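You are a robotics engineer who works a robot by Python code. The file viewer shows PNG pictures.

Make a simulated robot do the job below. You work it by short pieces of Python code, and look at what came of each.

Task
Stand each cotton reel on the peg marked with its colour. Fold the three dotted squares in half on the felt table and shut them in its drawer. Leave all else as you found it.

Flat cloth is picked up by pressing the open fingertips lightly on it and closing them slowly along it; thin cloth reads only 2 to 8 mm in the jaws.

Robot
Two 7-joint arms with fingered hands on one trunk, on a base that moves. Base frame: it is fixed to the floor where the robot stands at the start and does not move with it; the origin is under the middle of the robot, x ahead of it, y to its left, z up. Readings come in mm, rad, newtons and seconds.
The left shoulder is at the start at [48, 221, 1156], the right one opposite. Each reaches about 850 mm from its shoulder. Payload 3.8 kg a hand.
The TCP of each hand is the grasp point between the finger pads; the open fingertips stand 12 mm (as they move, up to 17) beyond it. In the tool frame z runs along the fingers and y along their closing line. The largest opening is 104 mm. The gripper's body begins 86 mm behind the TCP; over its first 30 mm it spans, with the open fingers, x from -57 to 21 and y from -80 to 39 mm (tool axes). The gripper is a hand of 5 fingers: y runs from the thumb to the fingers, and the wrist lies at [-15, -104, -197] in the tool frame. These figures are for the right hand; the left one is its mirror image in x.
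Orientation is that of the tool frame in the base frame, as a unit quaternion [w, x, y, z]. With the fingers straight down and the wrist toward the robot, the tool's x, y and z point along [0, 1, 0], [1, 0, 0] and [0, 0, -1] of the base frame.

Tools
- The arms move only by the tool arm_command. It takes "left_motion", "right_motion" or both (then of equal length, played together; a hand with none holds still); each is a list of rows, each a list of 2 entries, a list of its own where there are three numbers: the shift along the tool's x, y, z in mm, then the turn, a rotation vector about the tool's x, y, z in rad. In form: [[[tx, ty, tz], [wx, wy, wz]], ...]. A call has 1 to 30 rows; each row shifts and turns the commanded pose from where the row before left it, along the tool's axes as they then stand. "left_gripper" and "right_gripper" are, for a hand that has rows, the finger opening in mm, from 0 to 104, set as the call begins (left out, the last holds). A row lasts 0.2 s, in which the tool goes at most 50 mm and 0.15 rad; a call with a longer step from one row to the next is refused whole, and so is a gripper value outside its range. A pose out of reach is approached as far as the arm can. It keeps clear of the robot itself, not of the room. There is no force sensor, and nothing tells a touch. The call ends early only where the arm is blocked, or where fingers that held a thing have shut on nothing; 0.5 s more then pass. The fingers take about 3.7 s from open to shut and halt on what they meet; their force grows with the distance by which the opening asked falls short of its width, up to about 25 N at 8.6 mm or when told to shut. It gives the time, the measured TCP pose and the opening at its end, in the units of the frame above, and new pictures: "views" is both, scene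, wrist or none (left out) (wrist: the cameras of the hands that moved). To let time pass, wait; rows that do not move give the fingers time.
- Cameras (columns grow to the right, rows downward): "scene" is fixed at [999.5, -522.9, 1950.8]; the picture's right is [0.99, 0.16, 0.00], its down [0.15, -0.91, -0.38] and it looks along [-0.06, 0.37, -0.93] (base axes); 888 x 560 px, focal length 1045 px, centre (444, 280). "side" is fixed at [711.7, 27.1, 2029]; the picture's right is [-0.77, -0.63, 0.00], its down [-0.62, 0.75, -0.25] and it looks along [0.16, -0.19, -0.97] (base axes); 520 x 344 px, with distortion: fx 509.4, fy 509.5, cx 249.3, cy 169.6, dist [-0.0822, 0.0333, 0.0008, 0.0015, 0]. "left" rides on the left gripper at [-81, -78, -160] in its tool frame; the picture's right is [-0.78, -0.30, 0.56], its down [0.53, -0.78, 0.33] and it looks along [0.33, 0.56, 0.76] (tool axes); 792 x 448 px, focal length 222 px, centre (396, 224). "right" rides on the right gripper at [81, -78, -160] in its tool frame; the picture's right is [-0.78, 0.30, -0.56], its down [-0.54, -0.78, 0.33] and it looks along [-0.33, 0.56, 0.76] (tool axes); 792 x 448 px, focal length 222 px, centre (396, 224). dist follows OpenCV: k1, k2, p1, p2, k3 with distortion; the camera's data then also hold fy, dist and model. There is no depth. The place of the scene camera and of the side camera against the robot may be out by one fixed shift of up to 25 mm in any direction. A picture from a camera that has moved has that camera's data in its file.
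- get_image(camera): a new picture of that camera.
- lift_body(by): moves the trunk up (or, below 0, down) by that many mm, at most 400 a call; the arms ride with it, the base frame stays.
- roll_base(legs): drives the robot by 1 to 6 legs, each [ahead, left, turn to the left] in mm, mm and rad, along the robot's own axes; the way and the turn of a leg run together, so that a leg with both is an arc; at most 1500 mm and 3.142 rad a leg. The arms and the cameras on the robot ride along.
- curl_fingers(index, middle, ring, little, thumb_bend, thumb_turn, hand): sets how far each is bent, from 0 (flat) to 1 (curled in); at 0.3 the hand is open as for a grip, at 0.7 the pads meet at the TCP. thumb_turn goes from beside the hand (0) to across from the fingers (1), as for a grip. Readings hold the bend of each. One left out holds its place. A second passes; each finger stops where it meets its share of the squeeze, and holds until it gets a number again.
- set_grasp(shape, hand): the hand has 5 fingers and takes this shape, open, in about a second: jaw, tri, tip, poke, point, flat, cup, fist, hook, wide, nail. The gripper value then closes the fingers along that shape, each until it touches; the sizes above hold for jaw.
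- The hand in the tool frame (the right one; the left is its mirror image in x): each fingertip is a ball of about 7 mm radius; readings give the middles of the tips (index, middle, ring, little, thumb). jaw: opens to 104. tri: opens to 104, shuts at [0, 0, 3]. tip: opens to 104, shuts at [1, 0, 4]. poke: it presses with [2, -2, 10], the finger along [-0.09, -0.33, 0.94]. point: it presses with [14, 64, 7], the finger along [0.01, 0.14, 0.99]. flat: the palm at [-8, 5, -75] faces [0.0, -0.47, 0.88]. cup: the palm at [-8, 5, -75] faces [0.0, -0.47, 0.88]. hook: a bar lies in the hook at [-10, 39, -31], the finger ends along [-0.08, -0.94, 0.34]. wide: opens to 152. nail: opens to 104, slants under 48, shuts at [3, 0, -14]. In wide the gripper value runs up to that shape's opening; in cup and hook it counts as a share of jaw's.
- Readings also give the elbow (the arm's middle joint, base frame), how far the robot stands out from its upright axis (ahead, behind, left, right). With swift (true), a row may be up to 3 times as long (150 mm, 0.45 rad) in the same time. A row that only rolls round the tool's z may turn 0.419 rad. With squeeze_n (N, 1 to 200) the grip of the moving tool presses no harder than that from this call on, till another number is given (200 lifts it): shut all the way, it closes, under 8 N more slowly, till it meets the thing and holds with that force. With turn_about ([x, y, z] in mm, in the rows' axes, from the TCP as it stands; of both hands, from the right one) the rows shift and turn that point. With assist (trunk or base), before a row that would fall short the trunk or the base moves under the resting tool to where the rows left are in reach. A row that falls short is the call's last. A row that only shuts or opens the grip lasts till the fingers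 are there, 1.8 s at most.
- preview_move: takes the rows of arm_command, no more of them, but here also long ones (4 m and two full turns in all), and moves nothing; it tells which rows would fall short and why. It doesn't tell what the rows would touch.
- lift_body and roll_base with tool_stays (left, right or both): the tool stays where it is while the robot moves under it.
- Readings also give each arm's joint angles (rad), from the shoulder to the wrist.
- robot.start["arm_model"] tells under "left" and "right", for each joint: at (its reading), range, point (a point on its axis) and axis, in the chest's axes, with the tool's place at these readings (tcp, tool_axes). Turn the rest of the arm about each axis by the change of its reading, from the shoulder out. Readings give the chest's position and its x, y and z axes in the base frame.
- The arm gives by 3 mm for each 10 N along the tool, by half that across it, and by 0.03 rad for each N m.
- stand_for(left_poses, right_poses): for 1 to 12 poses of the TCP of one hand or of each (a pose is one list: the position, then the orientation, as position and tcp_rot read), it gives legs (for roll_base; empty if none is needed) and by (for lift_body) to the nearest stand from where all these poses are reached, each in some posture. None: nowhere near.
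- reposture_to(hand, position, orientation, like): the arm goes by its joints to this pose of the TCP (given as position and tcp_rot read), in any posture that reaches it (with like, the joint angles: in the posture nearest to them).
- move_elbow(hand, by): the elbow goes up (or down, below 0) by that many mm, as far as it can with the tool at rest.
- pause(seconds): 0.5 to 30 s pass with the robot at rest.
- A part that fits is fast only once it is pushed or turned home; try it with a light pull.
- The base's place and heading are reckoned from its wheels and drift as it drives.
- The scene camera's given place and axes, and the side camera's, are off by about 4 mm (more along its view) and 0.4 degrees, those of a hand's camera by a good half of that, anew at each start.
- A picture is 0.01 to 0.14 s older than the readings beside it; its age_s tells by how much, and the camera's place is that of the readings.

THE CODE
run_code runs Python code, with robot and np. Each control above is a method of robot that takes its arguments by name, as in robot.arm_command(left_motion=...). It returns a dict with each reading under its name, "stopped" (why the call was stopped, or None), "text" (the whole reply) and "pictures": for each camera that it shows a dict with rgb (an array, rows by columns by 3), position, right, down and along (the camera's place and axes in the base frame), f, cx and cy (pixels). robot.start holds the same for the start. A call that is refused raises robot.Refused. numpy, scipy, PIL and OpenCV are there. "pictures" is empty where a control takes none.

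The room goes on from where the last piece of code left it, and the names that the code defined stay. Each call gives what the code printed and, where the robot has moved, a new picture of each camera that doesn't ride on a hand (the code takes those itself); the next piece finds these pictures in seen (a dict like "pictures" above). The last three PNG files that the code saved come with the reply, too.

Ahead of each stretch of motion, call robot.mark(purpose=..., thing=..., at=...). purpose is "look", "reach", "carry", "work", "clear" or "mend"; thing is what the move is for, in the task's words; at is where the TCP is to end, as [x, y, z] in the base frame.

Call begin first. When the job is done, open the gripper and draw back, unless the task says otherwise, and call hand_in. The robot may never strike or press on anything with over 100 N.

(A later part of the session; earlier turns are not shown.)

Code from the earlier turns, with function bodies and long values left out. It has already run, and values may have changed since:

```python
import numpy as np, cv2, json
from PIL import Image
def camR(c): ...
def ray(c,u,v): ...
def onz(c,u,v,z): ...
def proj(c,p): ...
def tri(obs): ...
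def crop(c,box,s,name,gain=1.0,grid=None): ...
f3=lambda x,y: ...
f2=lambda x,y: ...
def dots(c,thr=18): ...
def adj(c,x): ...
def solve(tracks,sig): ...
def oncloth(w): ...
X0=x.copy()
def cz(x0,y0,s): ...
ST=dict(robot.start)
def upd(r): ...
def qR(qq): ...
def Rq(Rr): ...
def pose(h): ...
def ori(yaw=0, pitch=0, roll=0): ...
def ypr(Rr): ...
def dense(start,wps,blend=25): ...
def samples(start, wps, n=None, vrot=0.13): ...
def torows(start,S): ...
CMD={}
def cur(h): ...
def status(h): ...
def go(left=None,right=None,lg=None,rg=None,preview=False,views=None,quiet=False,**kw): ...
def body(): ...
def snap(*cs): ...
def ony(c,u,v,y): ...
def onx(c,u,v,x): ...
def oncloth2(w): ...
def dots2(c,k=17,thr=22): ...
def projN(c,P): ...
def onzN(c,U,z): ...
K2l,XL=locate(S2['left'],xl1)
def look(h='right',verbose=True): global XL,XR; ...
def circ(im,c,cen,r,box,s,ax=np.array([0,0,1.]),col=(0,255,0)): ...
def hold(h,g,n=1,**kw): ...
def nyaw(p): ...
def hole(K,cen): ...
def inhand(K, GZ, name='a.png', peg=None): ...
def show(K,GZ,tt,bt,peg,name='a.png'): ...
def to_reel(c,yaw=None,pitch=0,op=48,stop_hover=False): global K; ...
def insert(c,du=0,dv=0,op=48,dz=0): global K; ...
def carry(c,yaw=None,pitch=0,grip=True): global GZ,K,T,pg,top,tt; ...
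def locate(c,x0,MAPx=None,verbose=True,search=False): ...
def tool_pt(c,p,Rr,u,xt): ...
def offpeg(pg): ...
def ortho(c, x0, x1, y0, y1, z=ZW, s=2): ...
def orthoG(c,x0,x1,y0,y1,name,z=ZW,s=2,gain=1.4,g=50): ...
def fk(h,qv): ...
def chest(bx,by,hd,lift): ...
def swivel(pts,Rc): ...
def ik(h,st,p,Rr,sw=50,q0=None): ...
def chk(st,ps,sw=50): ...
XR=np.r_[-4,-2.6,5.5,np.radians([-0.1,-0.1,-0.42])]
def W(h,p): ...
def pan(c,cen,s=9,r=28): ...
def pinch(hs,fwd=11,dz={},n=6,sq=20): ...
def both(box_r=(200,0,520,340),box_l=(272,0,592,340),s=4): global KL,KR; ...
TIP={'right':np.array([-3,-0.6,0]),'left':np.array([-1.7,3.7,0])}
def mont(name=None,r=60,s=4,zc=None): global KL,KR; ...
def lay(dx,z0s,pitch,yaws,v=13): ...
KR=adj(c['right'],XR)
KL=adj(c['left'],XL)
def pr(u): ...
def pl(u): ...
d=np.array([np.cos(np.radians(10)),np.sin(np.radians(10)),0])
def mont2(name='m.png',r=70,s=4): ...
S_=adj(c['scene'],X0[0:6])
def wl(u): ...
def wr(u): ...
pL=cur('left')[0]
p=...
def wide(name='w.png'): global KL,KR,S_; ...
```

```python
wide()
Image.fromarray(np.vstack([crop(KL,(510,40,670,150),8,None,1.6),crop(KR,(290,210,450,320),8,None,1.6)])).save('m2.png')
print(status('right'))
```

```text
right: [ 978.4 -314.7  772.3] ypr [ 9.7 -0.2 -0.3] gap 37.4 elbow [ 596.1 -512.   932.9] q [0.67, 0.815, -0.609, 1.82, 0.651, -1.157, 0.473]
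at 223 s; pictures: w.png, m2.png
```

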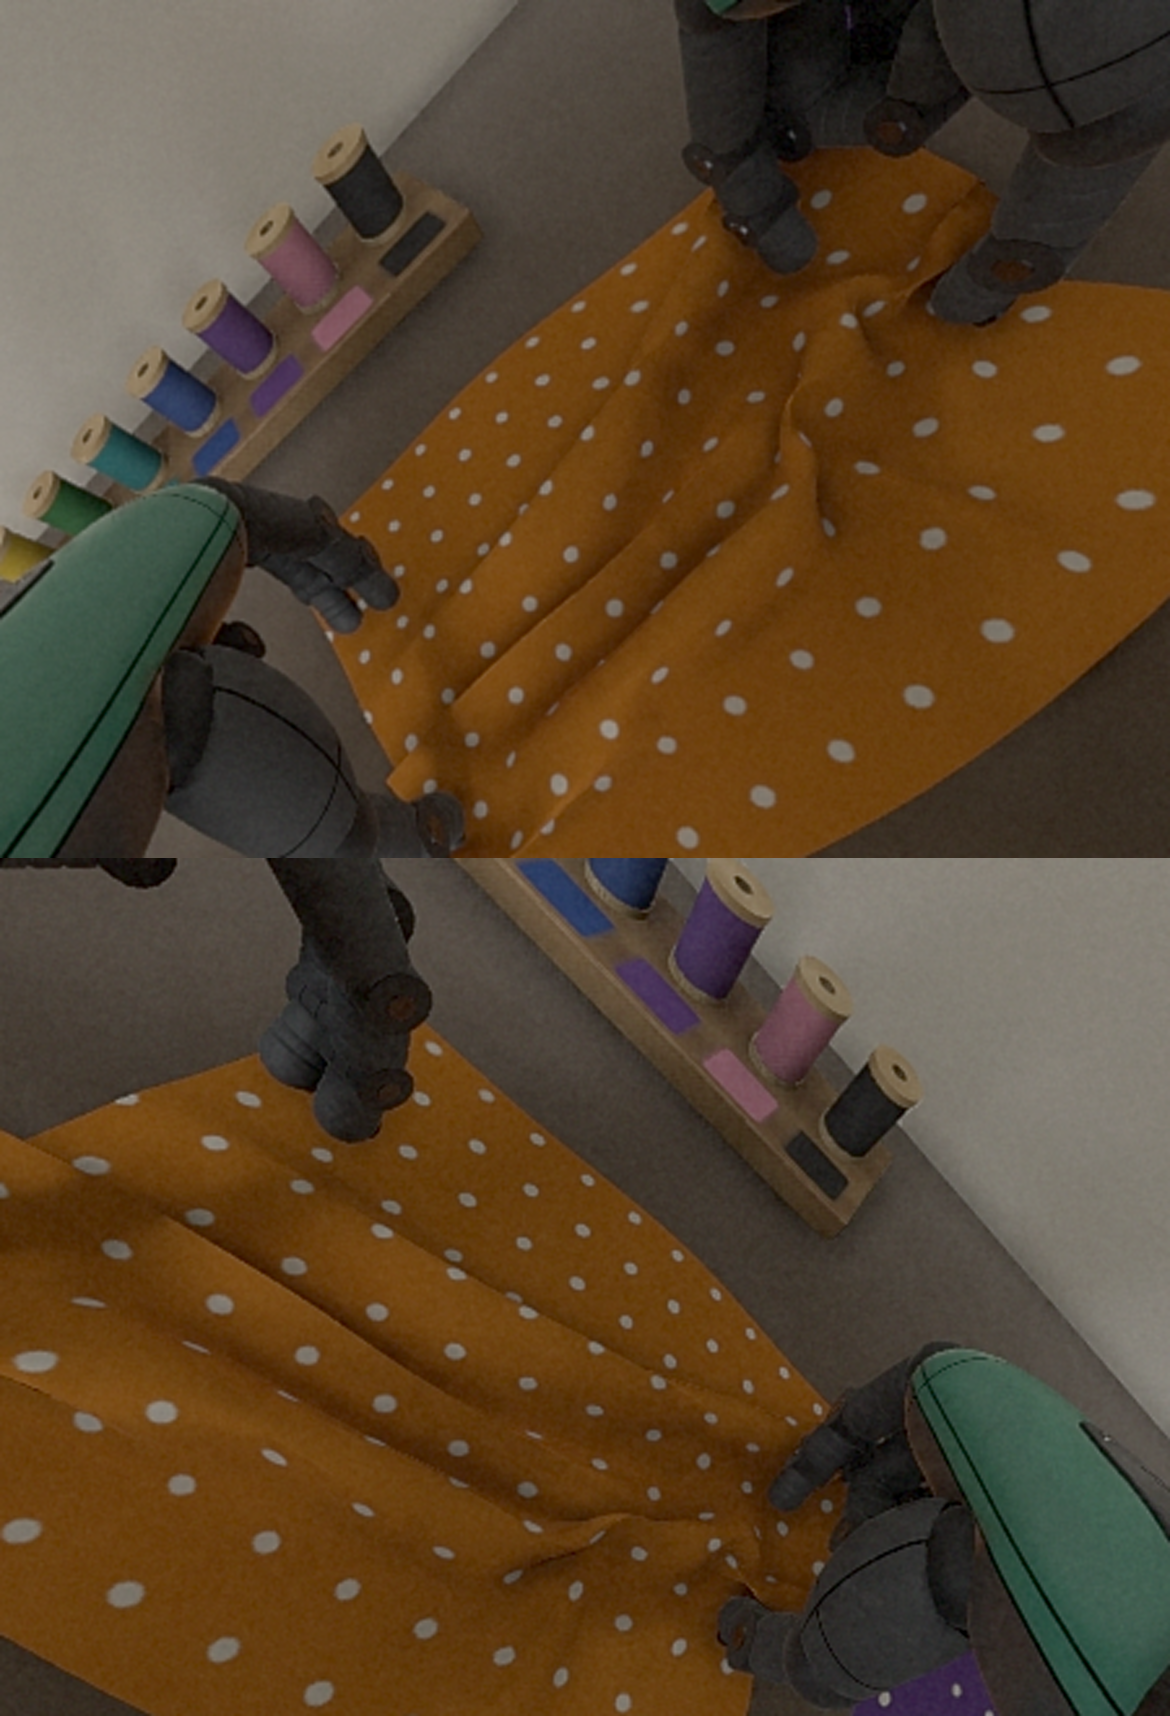

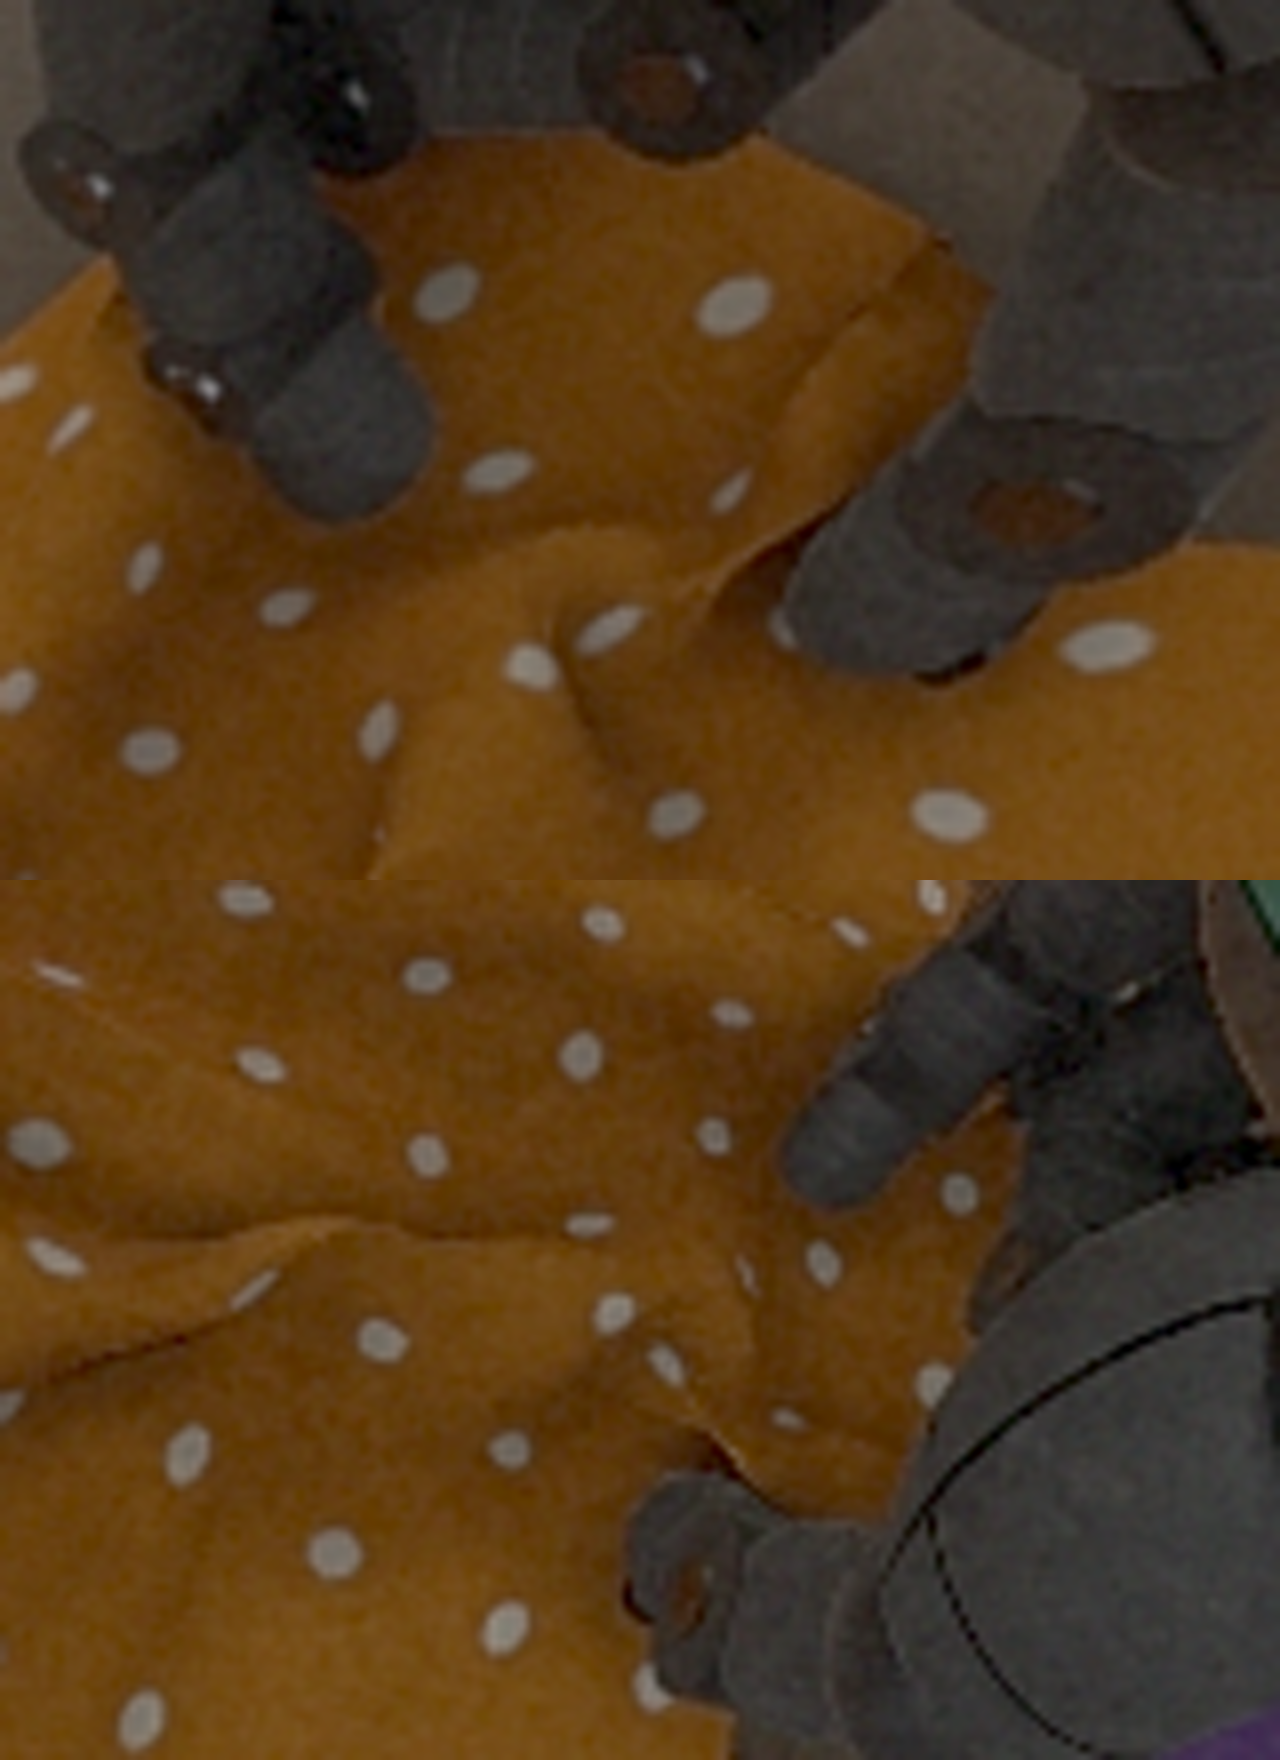

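```python
robot.mark(purpose='mend',thing='orange dotted square',at=[992,-315,771])
p=pose('right')[0]; CMD.pop('right',None)
r=go(left=[(np.array([938.7,-135.5,783]),ori(-6,1),3.5),(np.array([938.7,-135.5,775]),None,6),(np.array([938.7,-135.5,770]),None,3)],
     right=[(p+[1,0,17],None,10),(np.array([992,-315,789]),ori(10),7),(np.array([992,-315,777]),None,8),(np.array([992,-315,771]),None,3)],lg=42,rg=44,squeeze_n=9)
for h in('left','right'):
    p,R=pose(h); print(h,ST[h+'_finger_gap'],[ (p+TIP[h]+R.apply(t)).round(1) for t in ST[h+'_fingertips']])
wide(); mont2('m.png',r=55,s=5)
```

```text
left: [ 939.3 -135.6  772.1] ypr [-6.2  1.1 -0.3] gap 43.0 elbow [650.9 151.  877. ] q [0.771, 0.147, -0.911, 1.698, 0.073, -1.48, 0.831] err [ 0.6 -0.1  2.1]
right: [ 991.5 -314.8  772.8] ypr [10.1  0.2  0.1] gap 43.8 elbow [ 604.2 -505.   931.9] q [0.7, 0.785, -0.611, 1.763, 0.665, -1.141, 0.433] err [-0.5  0.2  1.8]
left 43.0 [array([ 964.4, -144.4,  768.5]), array([ 966.3, -126.3,  768.6]), array([ 932.6, -106.8,  826.9]), array([931.9, -93.7, 833.9]), array([ 909. , -128.7,  768.7])]
right 43.8 [array([1017.1, -310.6,  768.2]), array([ 985.9, -323.7,  819.1]), array([ 986. , -341.7,  829.1]), array([ 987.2, -352.9,  834.5]), array([ 958.8, -319.9,  769.8])]
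at 225 s; pictures: scene, side, w.png, m.png
```

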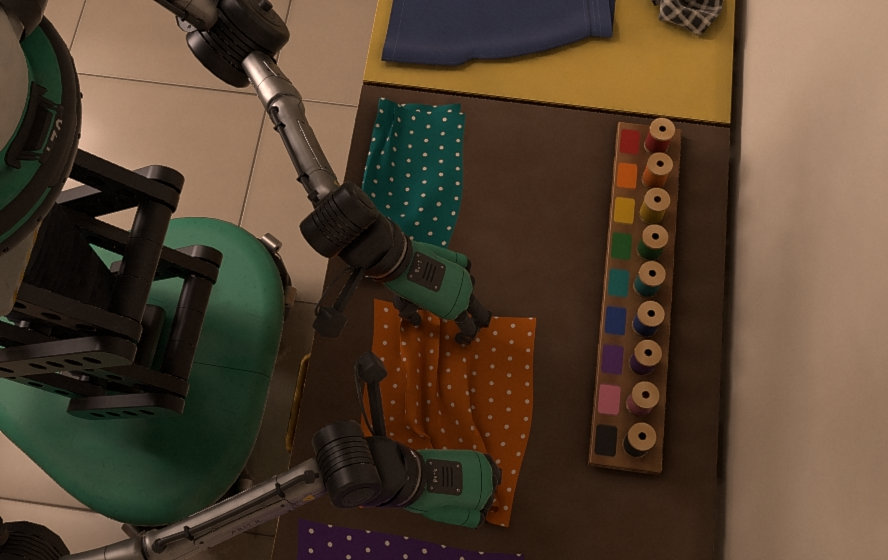

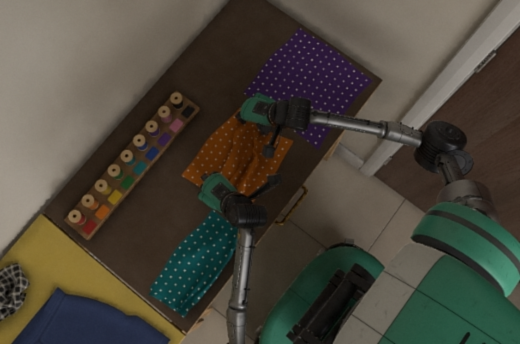

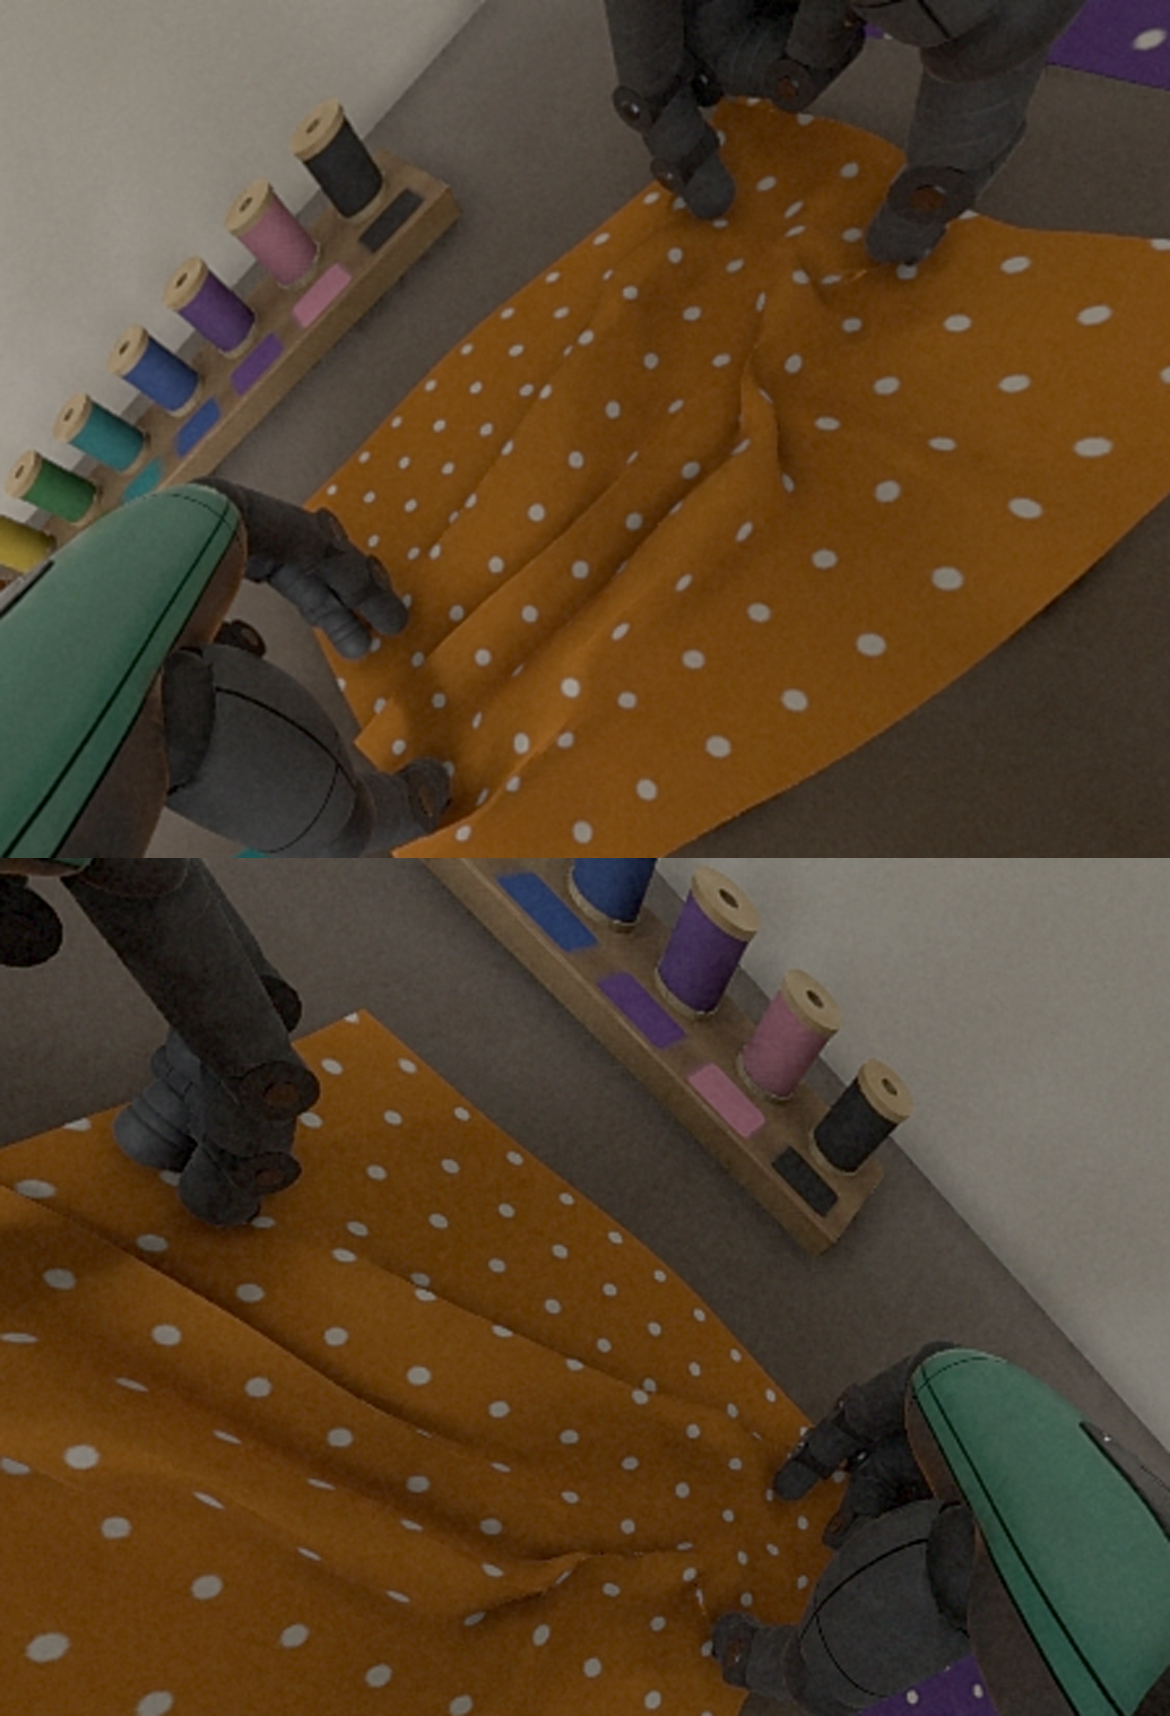

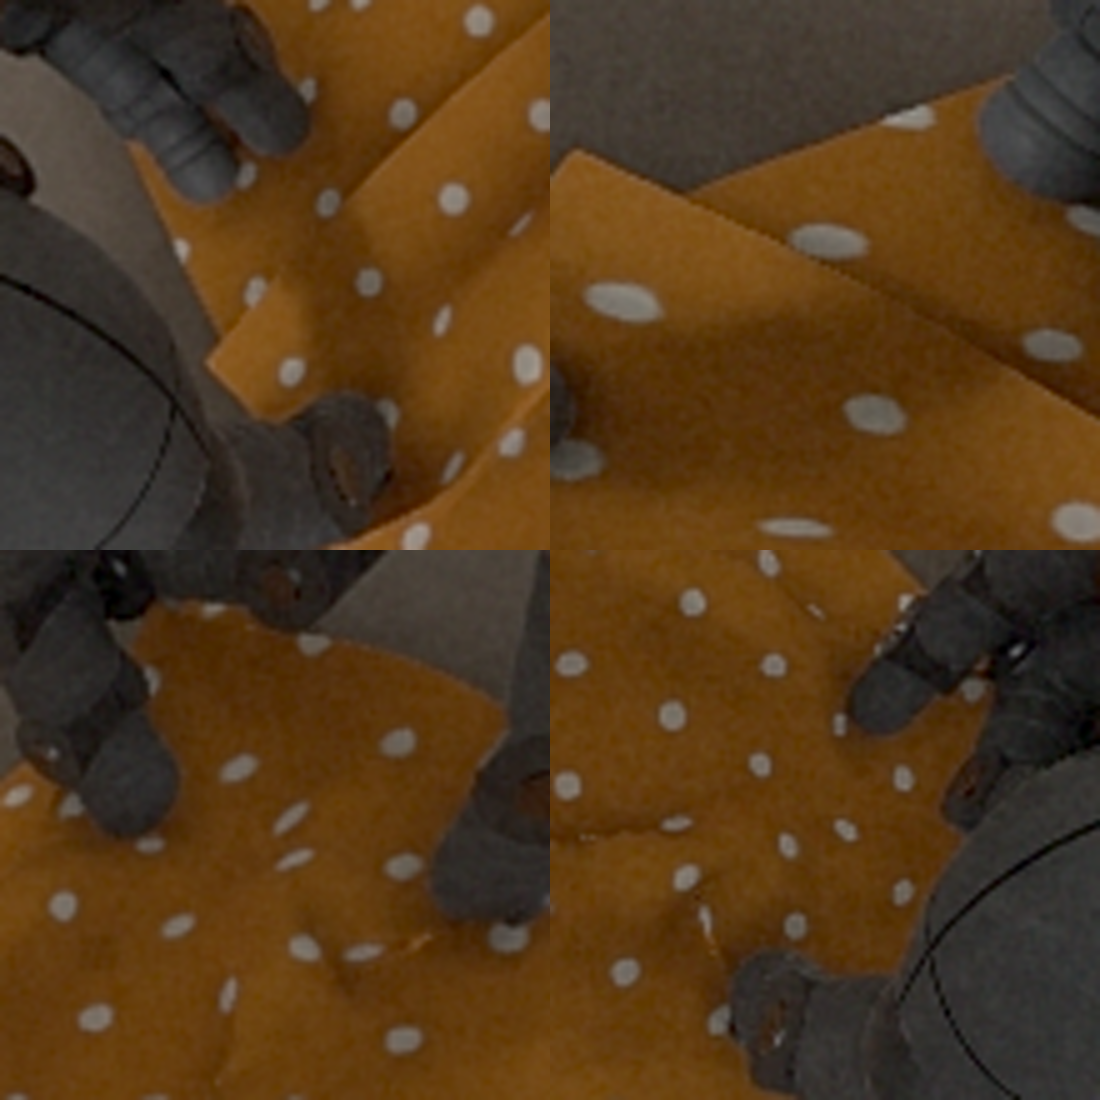

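```python
robot.mark(purpose='reach',thing='orange dotted square',at=[992,-315,771])
r=upd(robot.arm_command(left_motion=[[[0,0,0],[0,0,0]]],right_motion=[[[0,0,0],[0,0,0]]],left_gripper=16,right_gripper=16,squeeze_n=7))
def tips():
    for h in('left','right'):
        p,R=pose(h); print(h,p,ST[h+'_finger_gap'],[ (p+TIP[h]+R.apply(t)).round(1).tolist() for i,t in enumerate(ST[h+'_fingertips']) if i in(0,1,4)])
tips(); wide(); mont2('m.png',r=55,s=5)
```

```text
left [ 939.7 -135.5  771.1] 15.0 [[949.1, -141.3, 767.8], [950.6, -124.1, 768.6], [929.5, -131.6, 769.7]]
right [ 991.8 -314.6  770.6] 17.0 [[994.5, -312.2, 769.9], [985.8, -322.9, 825.9], [977.3, -315.7, 769.7]]
at 226 s; pictures: scene, side, w.png, m.png
```

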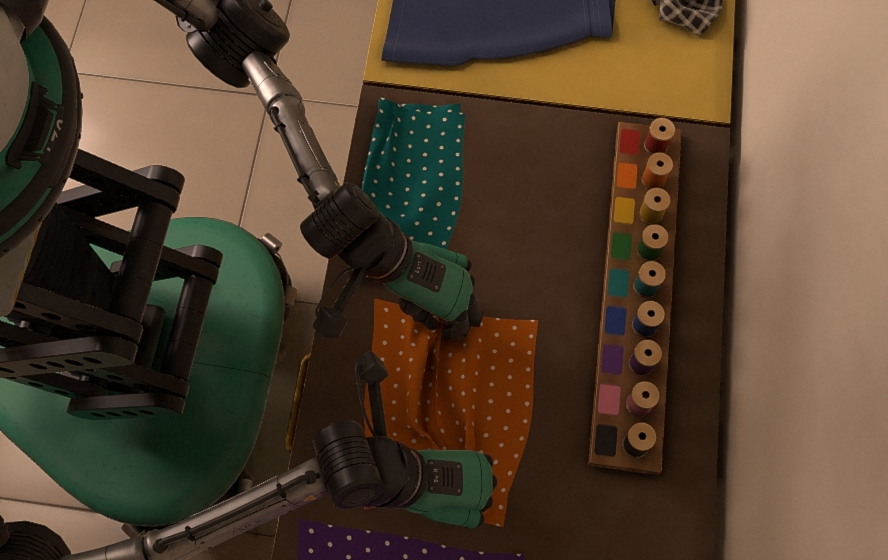

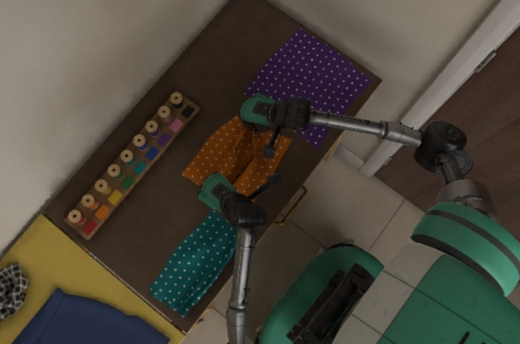

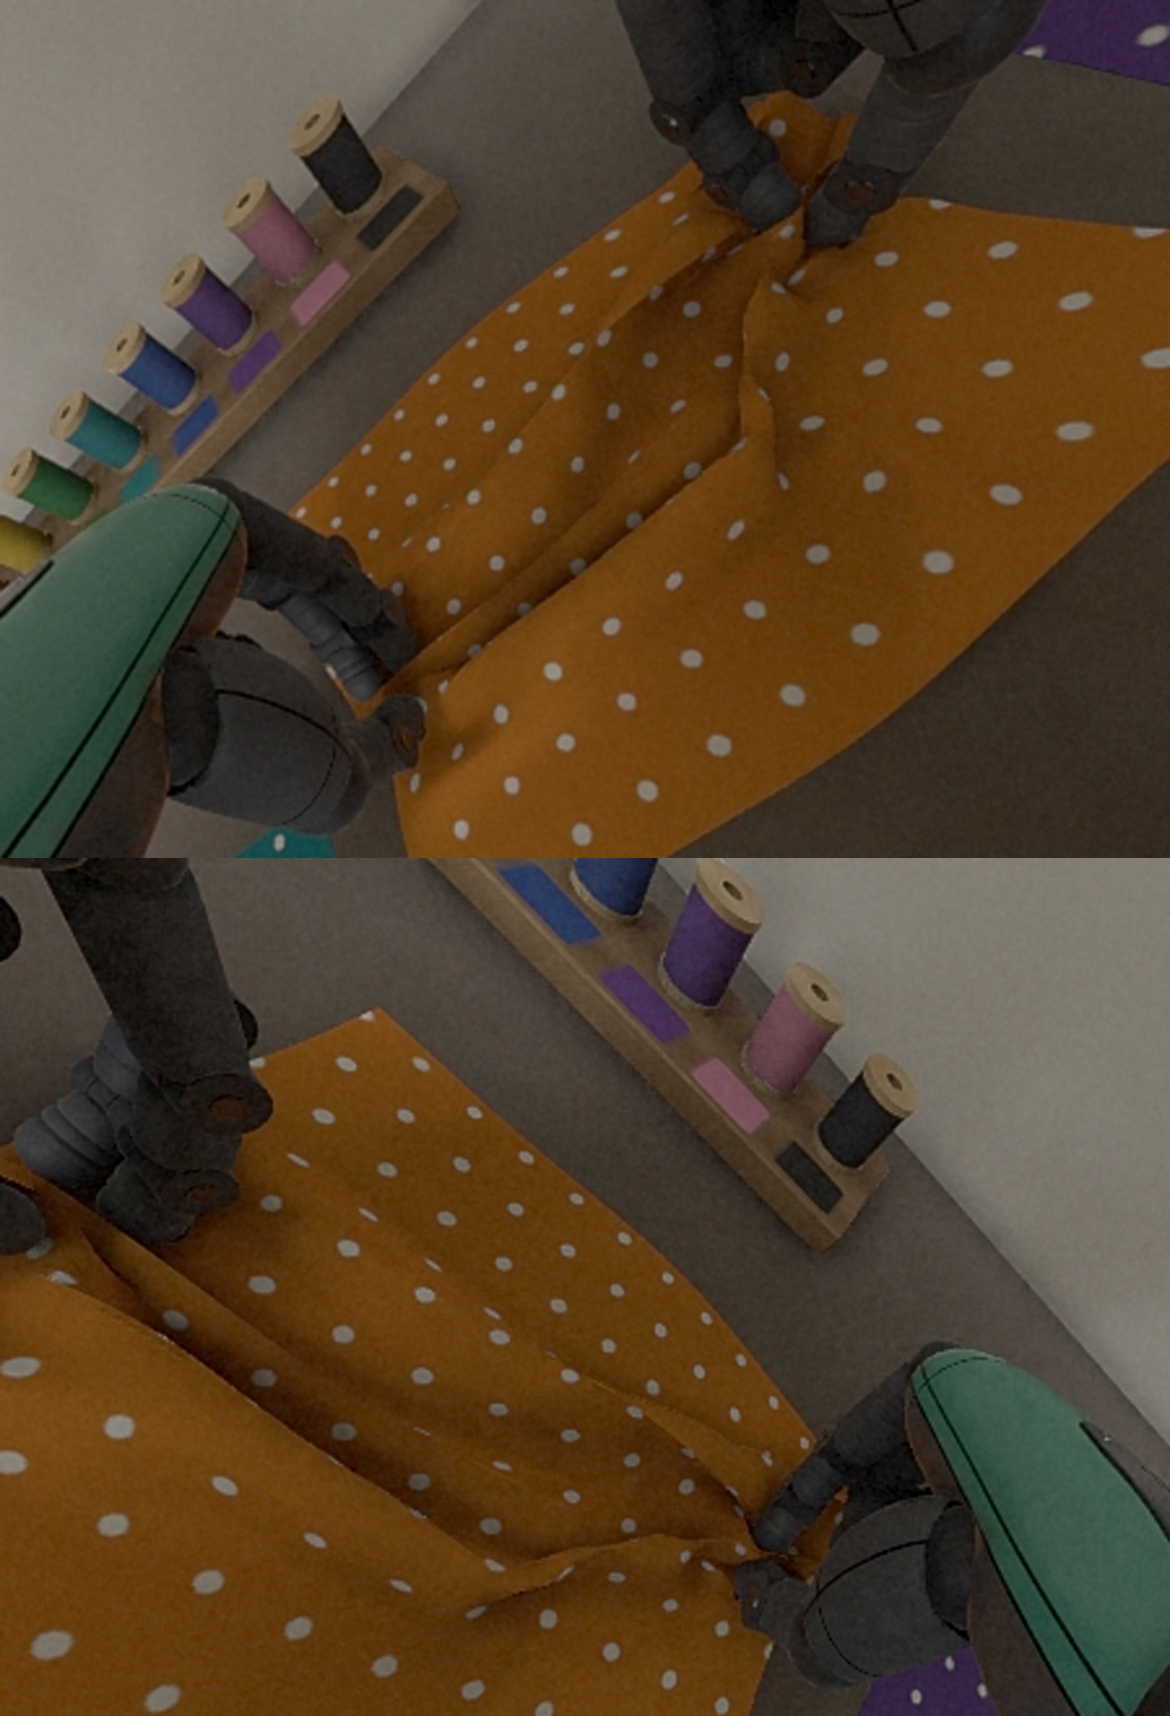

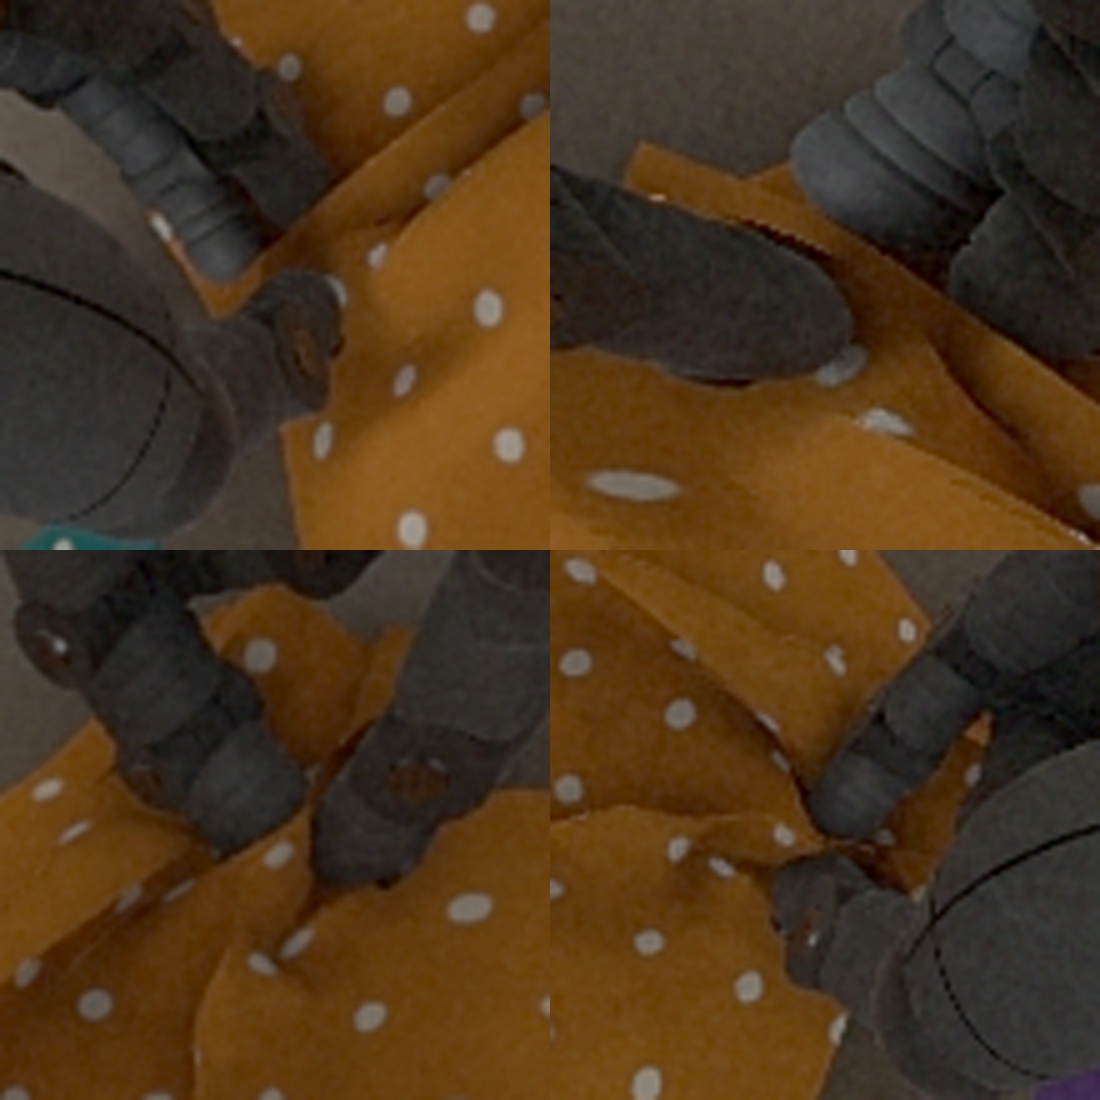

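```python
r=upd(robot.arm_command(left_motion=[[[0,0,0],[0,0,0]]],right_motion=[[[0,0,0],[0,0,0]]],left_gripper=0,right_gripper=0,squeeze_n=9))
tips(); mont2('m0.png',r=55,s=5)
robot.mark(purpose='work',thing='orange dotted square',at=[965,-135,800])
r=go(left=[(cur('left')[0]+[4,0,24],None,6)],right=[(cur('right')[0]+[-4,0,24],None,6)],quiet=True)
tips(); wide(); mont2('m.png',r=55,s=5)
```

```text
left [ 939.4 -135.5  771.2] 9.4 [[946.8, -140.8, 768.1], [946.6, -124.1, 769.8], [931.4, -132.3, 770.6]]
right [ 991.3 -314.6  771.4] 10.7 [[992.4, -312.2, 769.1], [988.3, -323.9, 829.8], [977.7, -316.4, 771.1]]
left [ 943.3 -134.7  794.2] 6.6 [[948.4, -139.6, 791.7], [948.3, -122.9, 791.6], [935.3, -131.5, 793.6]]
right [ 988.3 -315.3  793.8] 6.9 [[988.6, -313.9, 791.0], [985.8, -323.9, 852.8], [974.1, -317.1, 791.4]]
at 229 s; pictures: scene, side, m0.png, w.png, m.png
```

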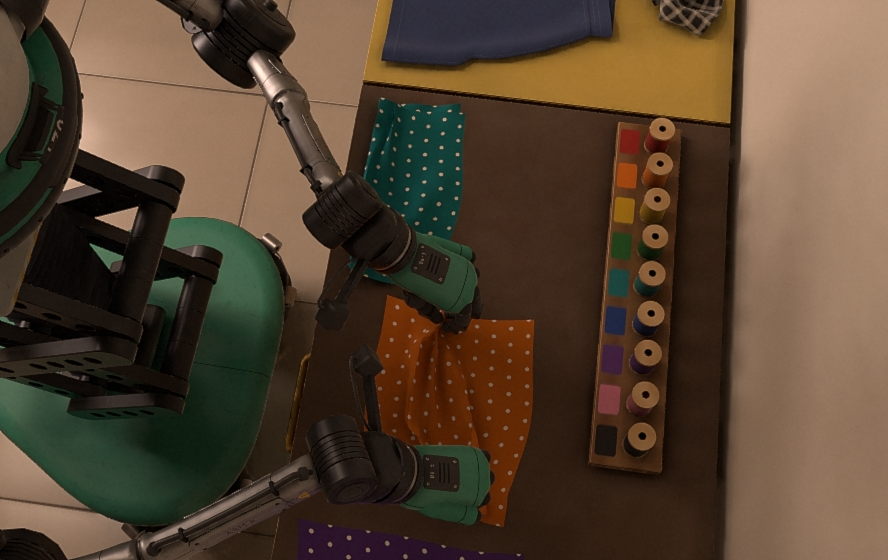

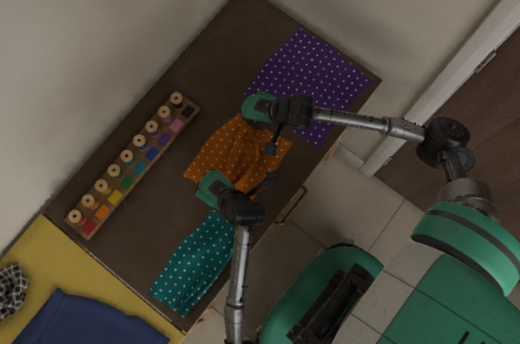

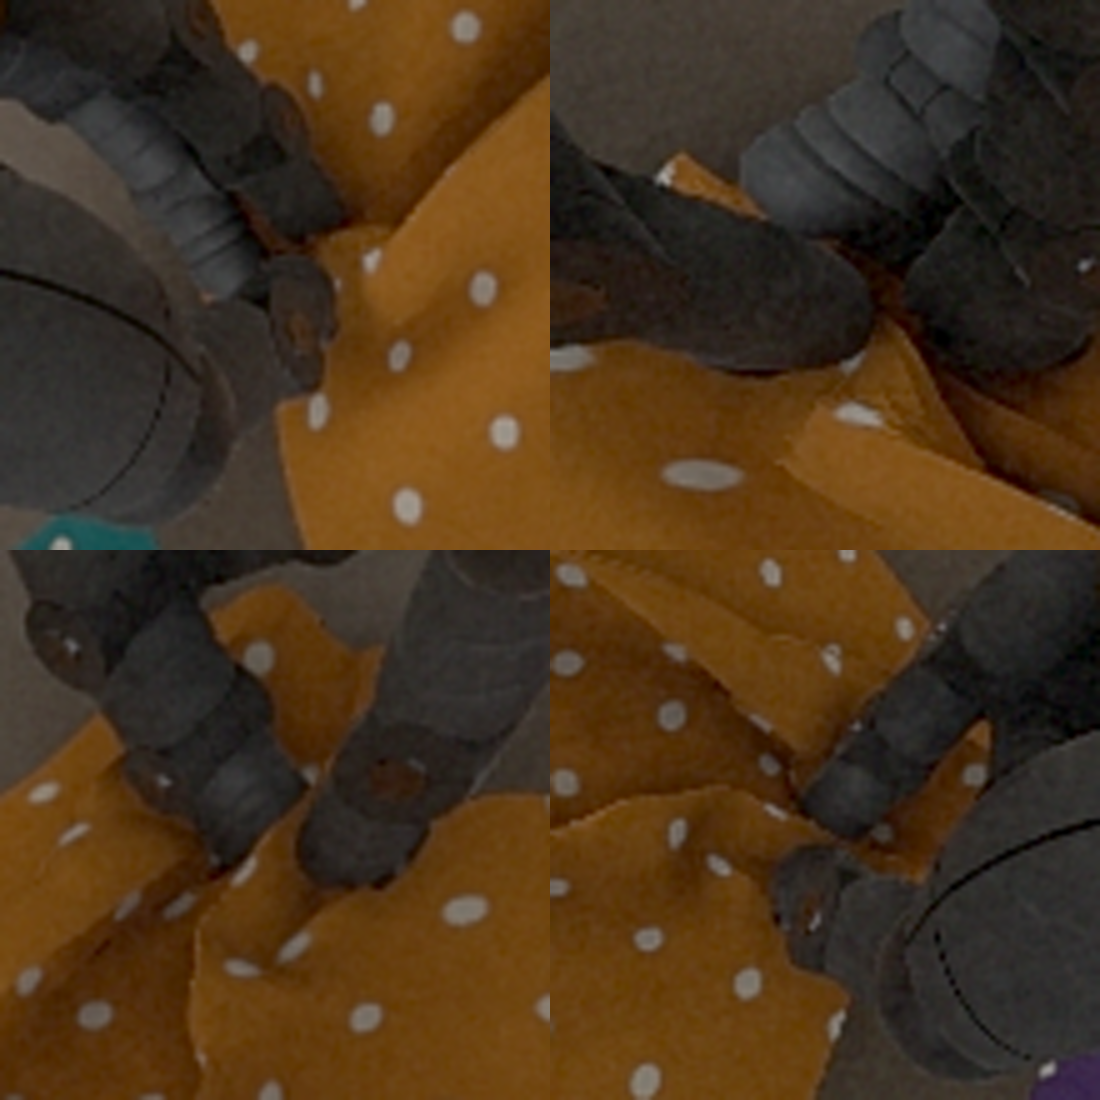

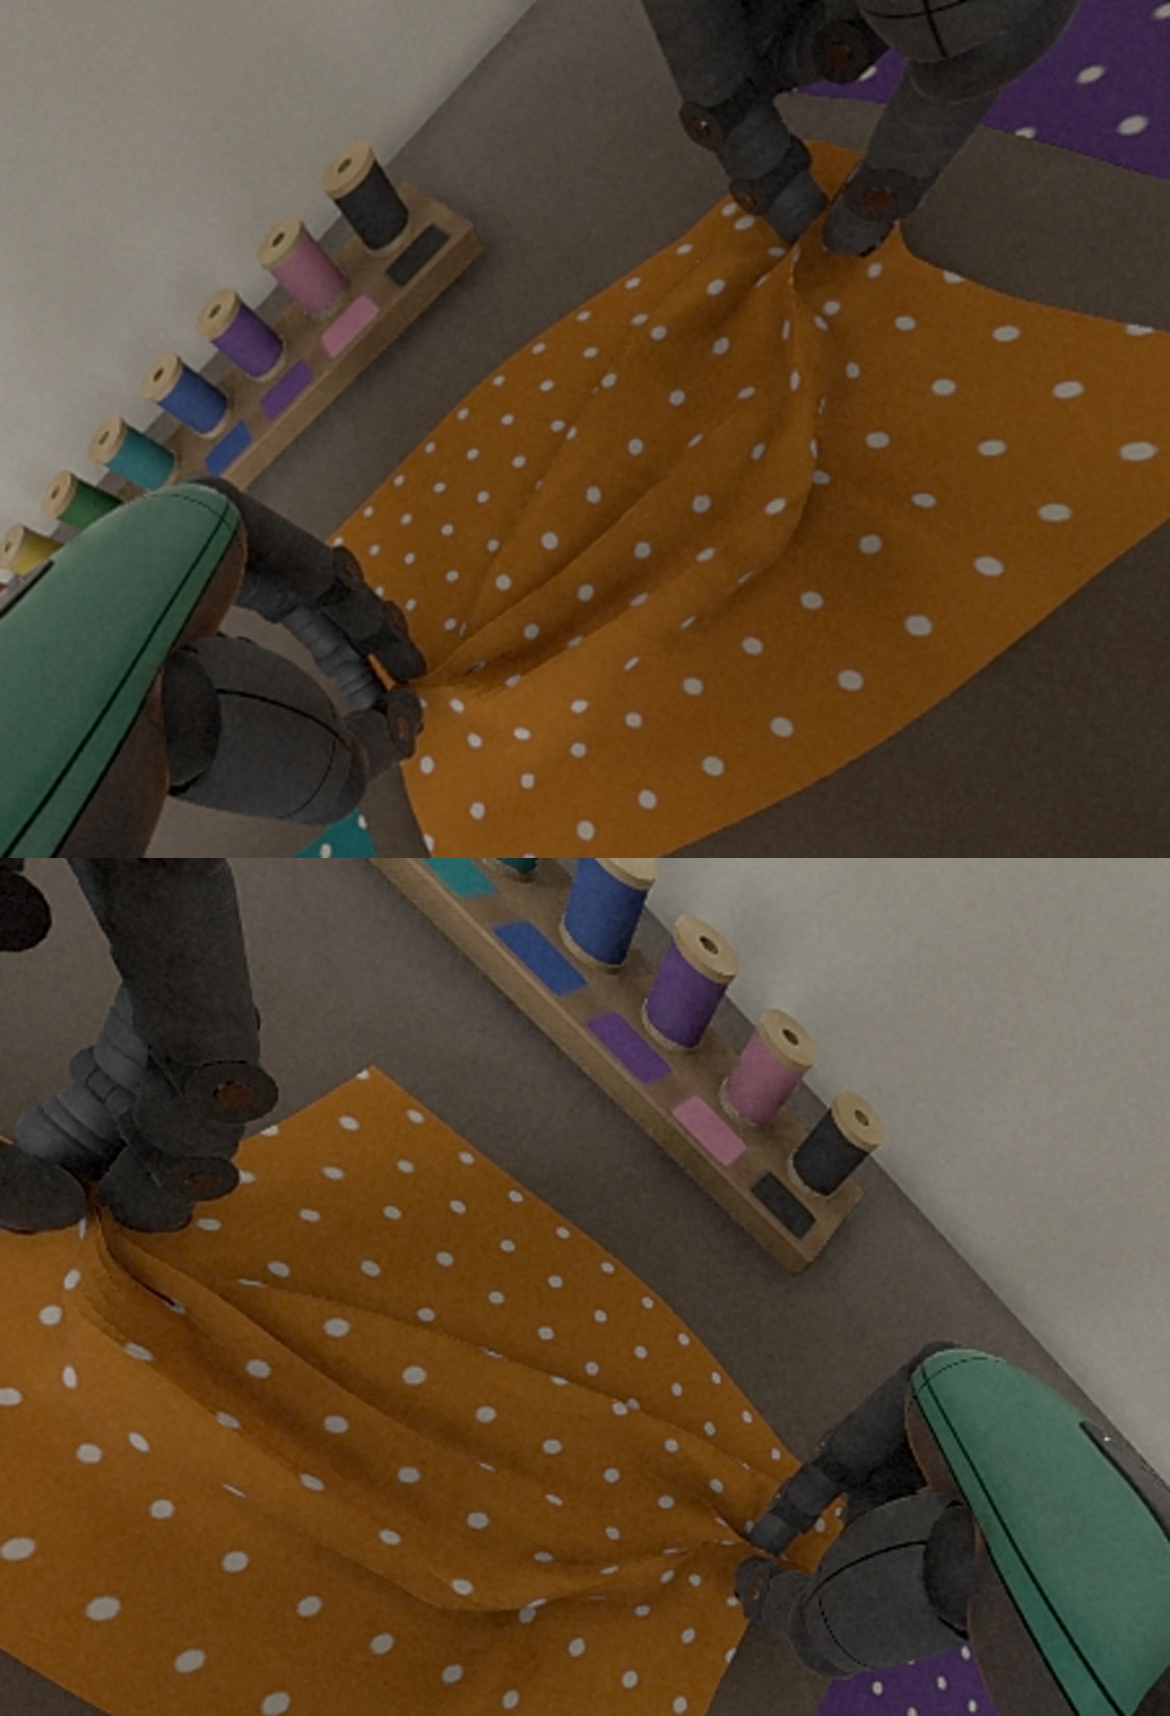

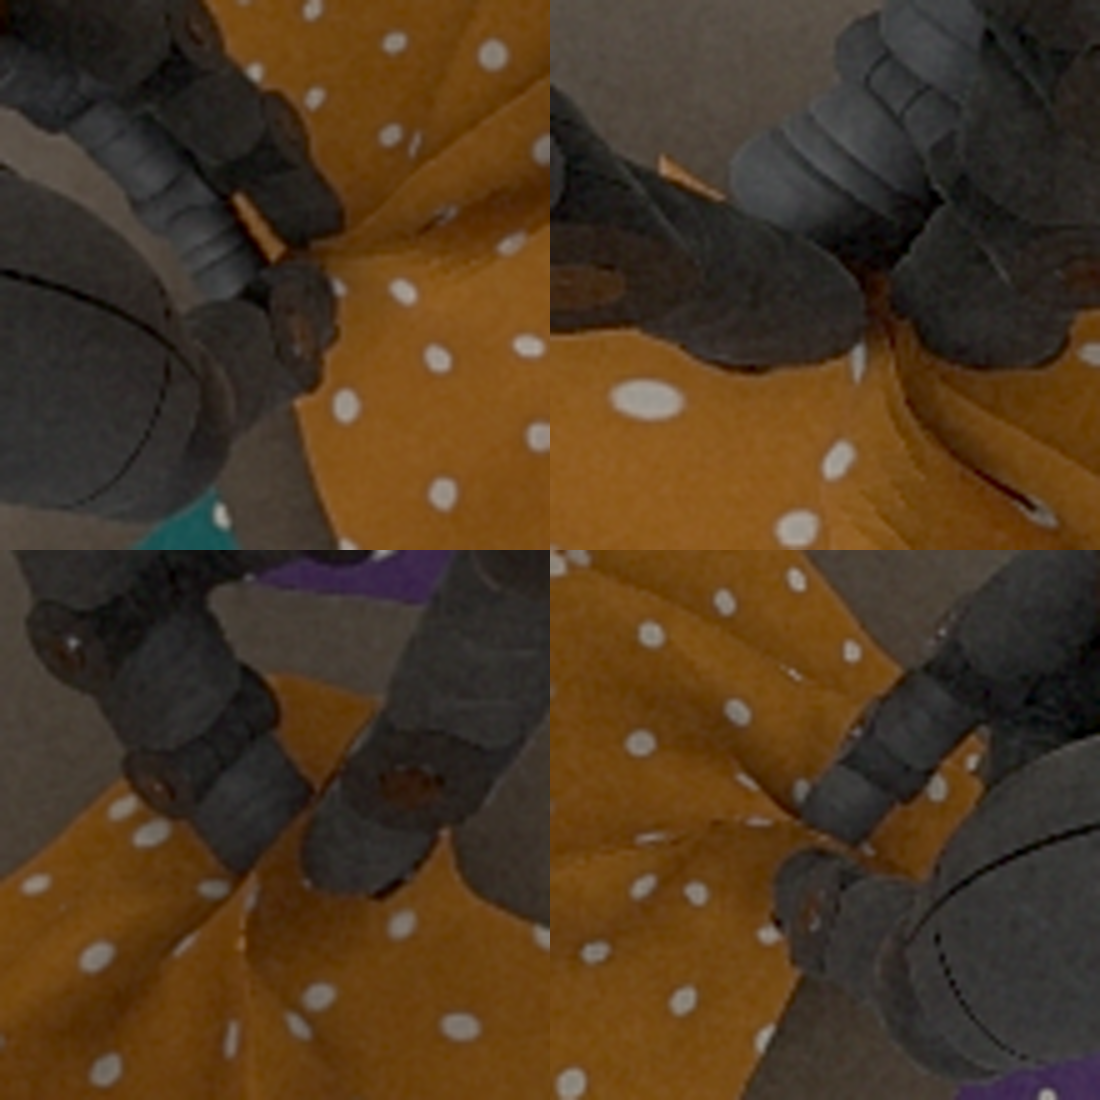

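```python
robot.mark(purpose='work',thing='orange dotted square',at=[1000,-131,897])
r=go(left=[(np.array([965,-133,845]),ori(-5),13),(np.array([1000,-131,899]),ori(-3),13)],
     right=[(np.array([990,-316,845]),ori(8),13),(np.array([1001,-316,899]),ori(5),13)],quiet=True)
tips()
c=snap('right','left','scene','side'); KR=adj(c['right'],XR); KL=adj(c['left'],XL)
Image.fromarray(np.vstack([crop(KL,(200,0,792,448),2,None,1.4),crop(KR,(0,0,592,448),2,None,1.4)])).save('w.png')
Image.fromarray(np.hstack([crop(c['scene'],(380,250,600,560),3,None,1.4),crop(c['side'],(170,70,325,225),6,None,1.4)])).save('m.png')
```

```text
left [1000.7 -130.8  898.8] 4.6 [[1007.4, -136.7, 895.6], [1005.3, -118.7, 896.1], [992.7, -127.9, 898.3]]
right [1001.1 -316.2  897.6] 6.9 [[1001.6, -315.1, 894.8], [998.0, -324.7, 956.6], [986.9, -317.0, 895.2]]
at 232 s; pictures: scene, side, w.png, m.png
```

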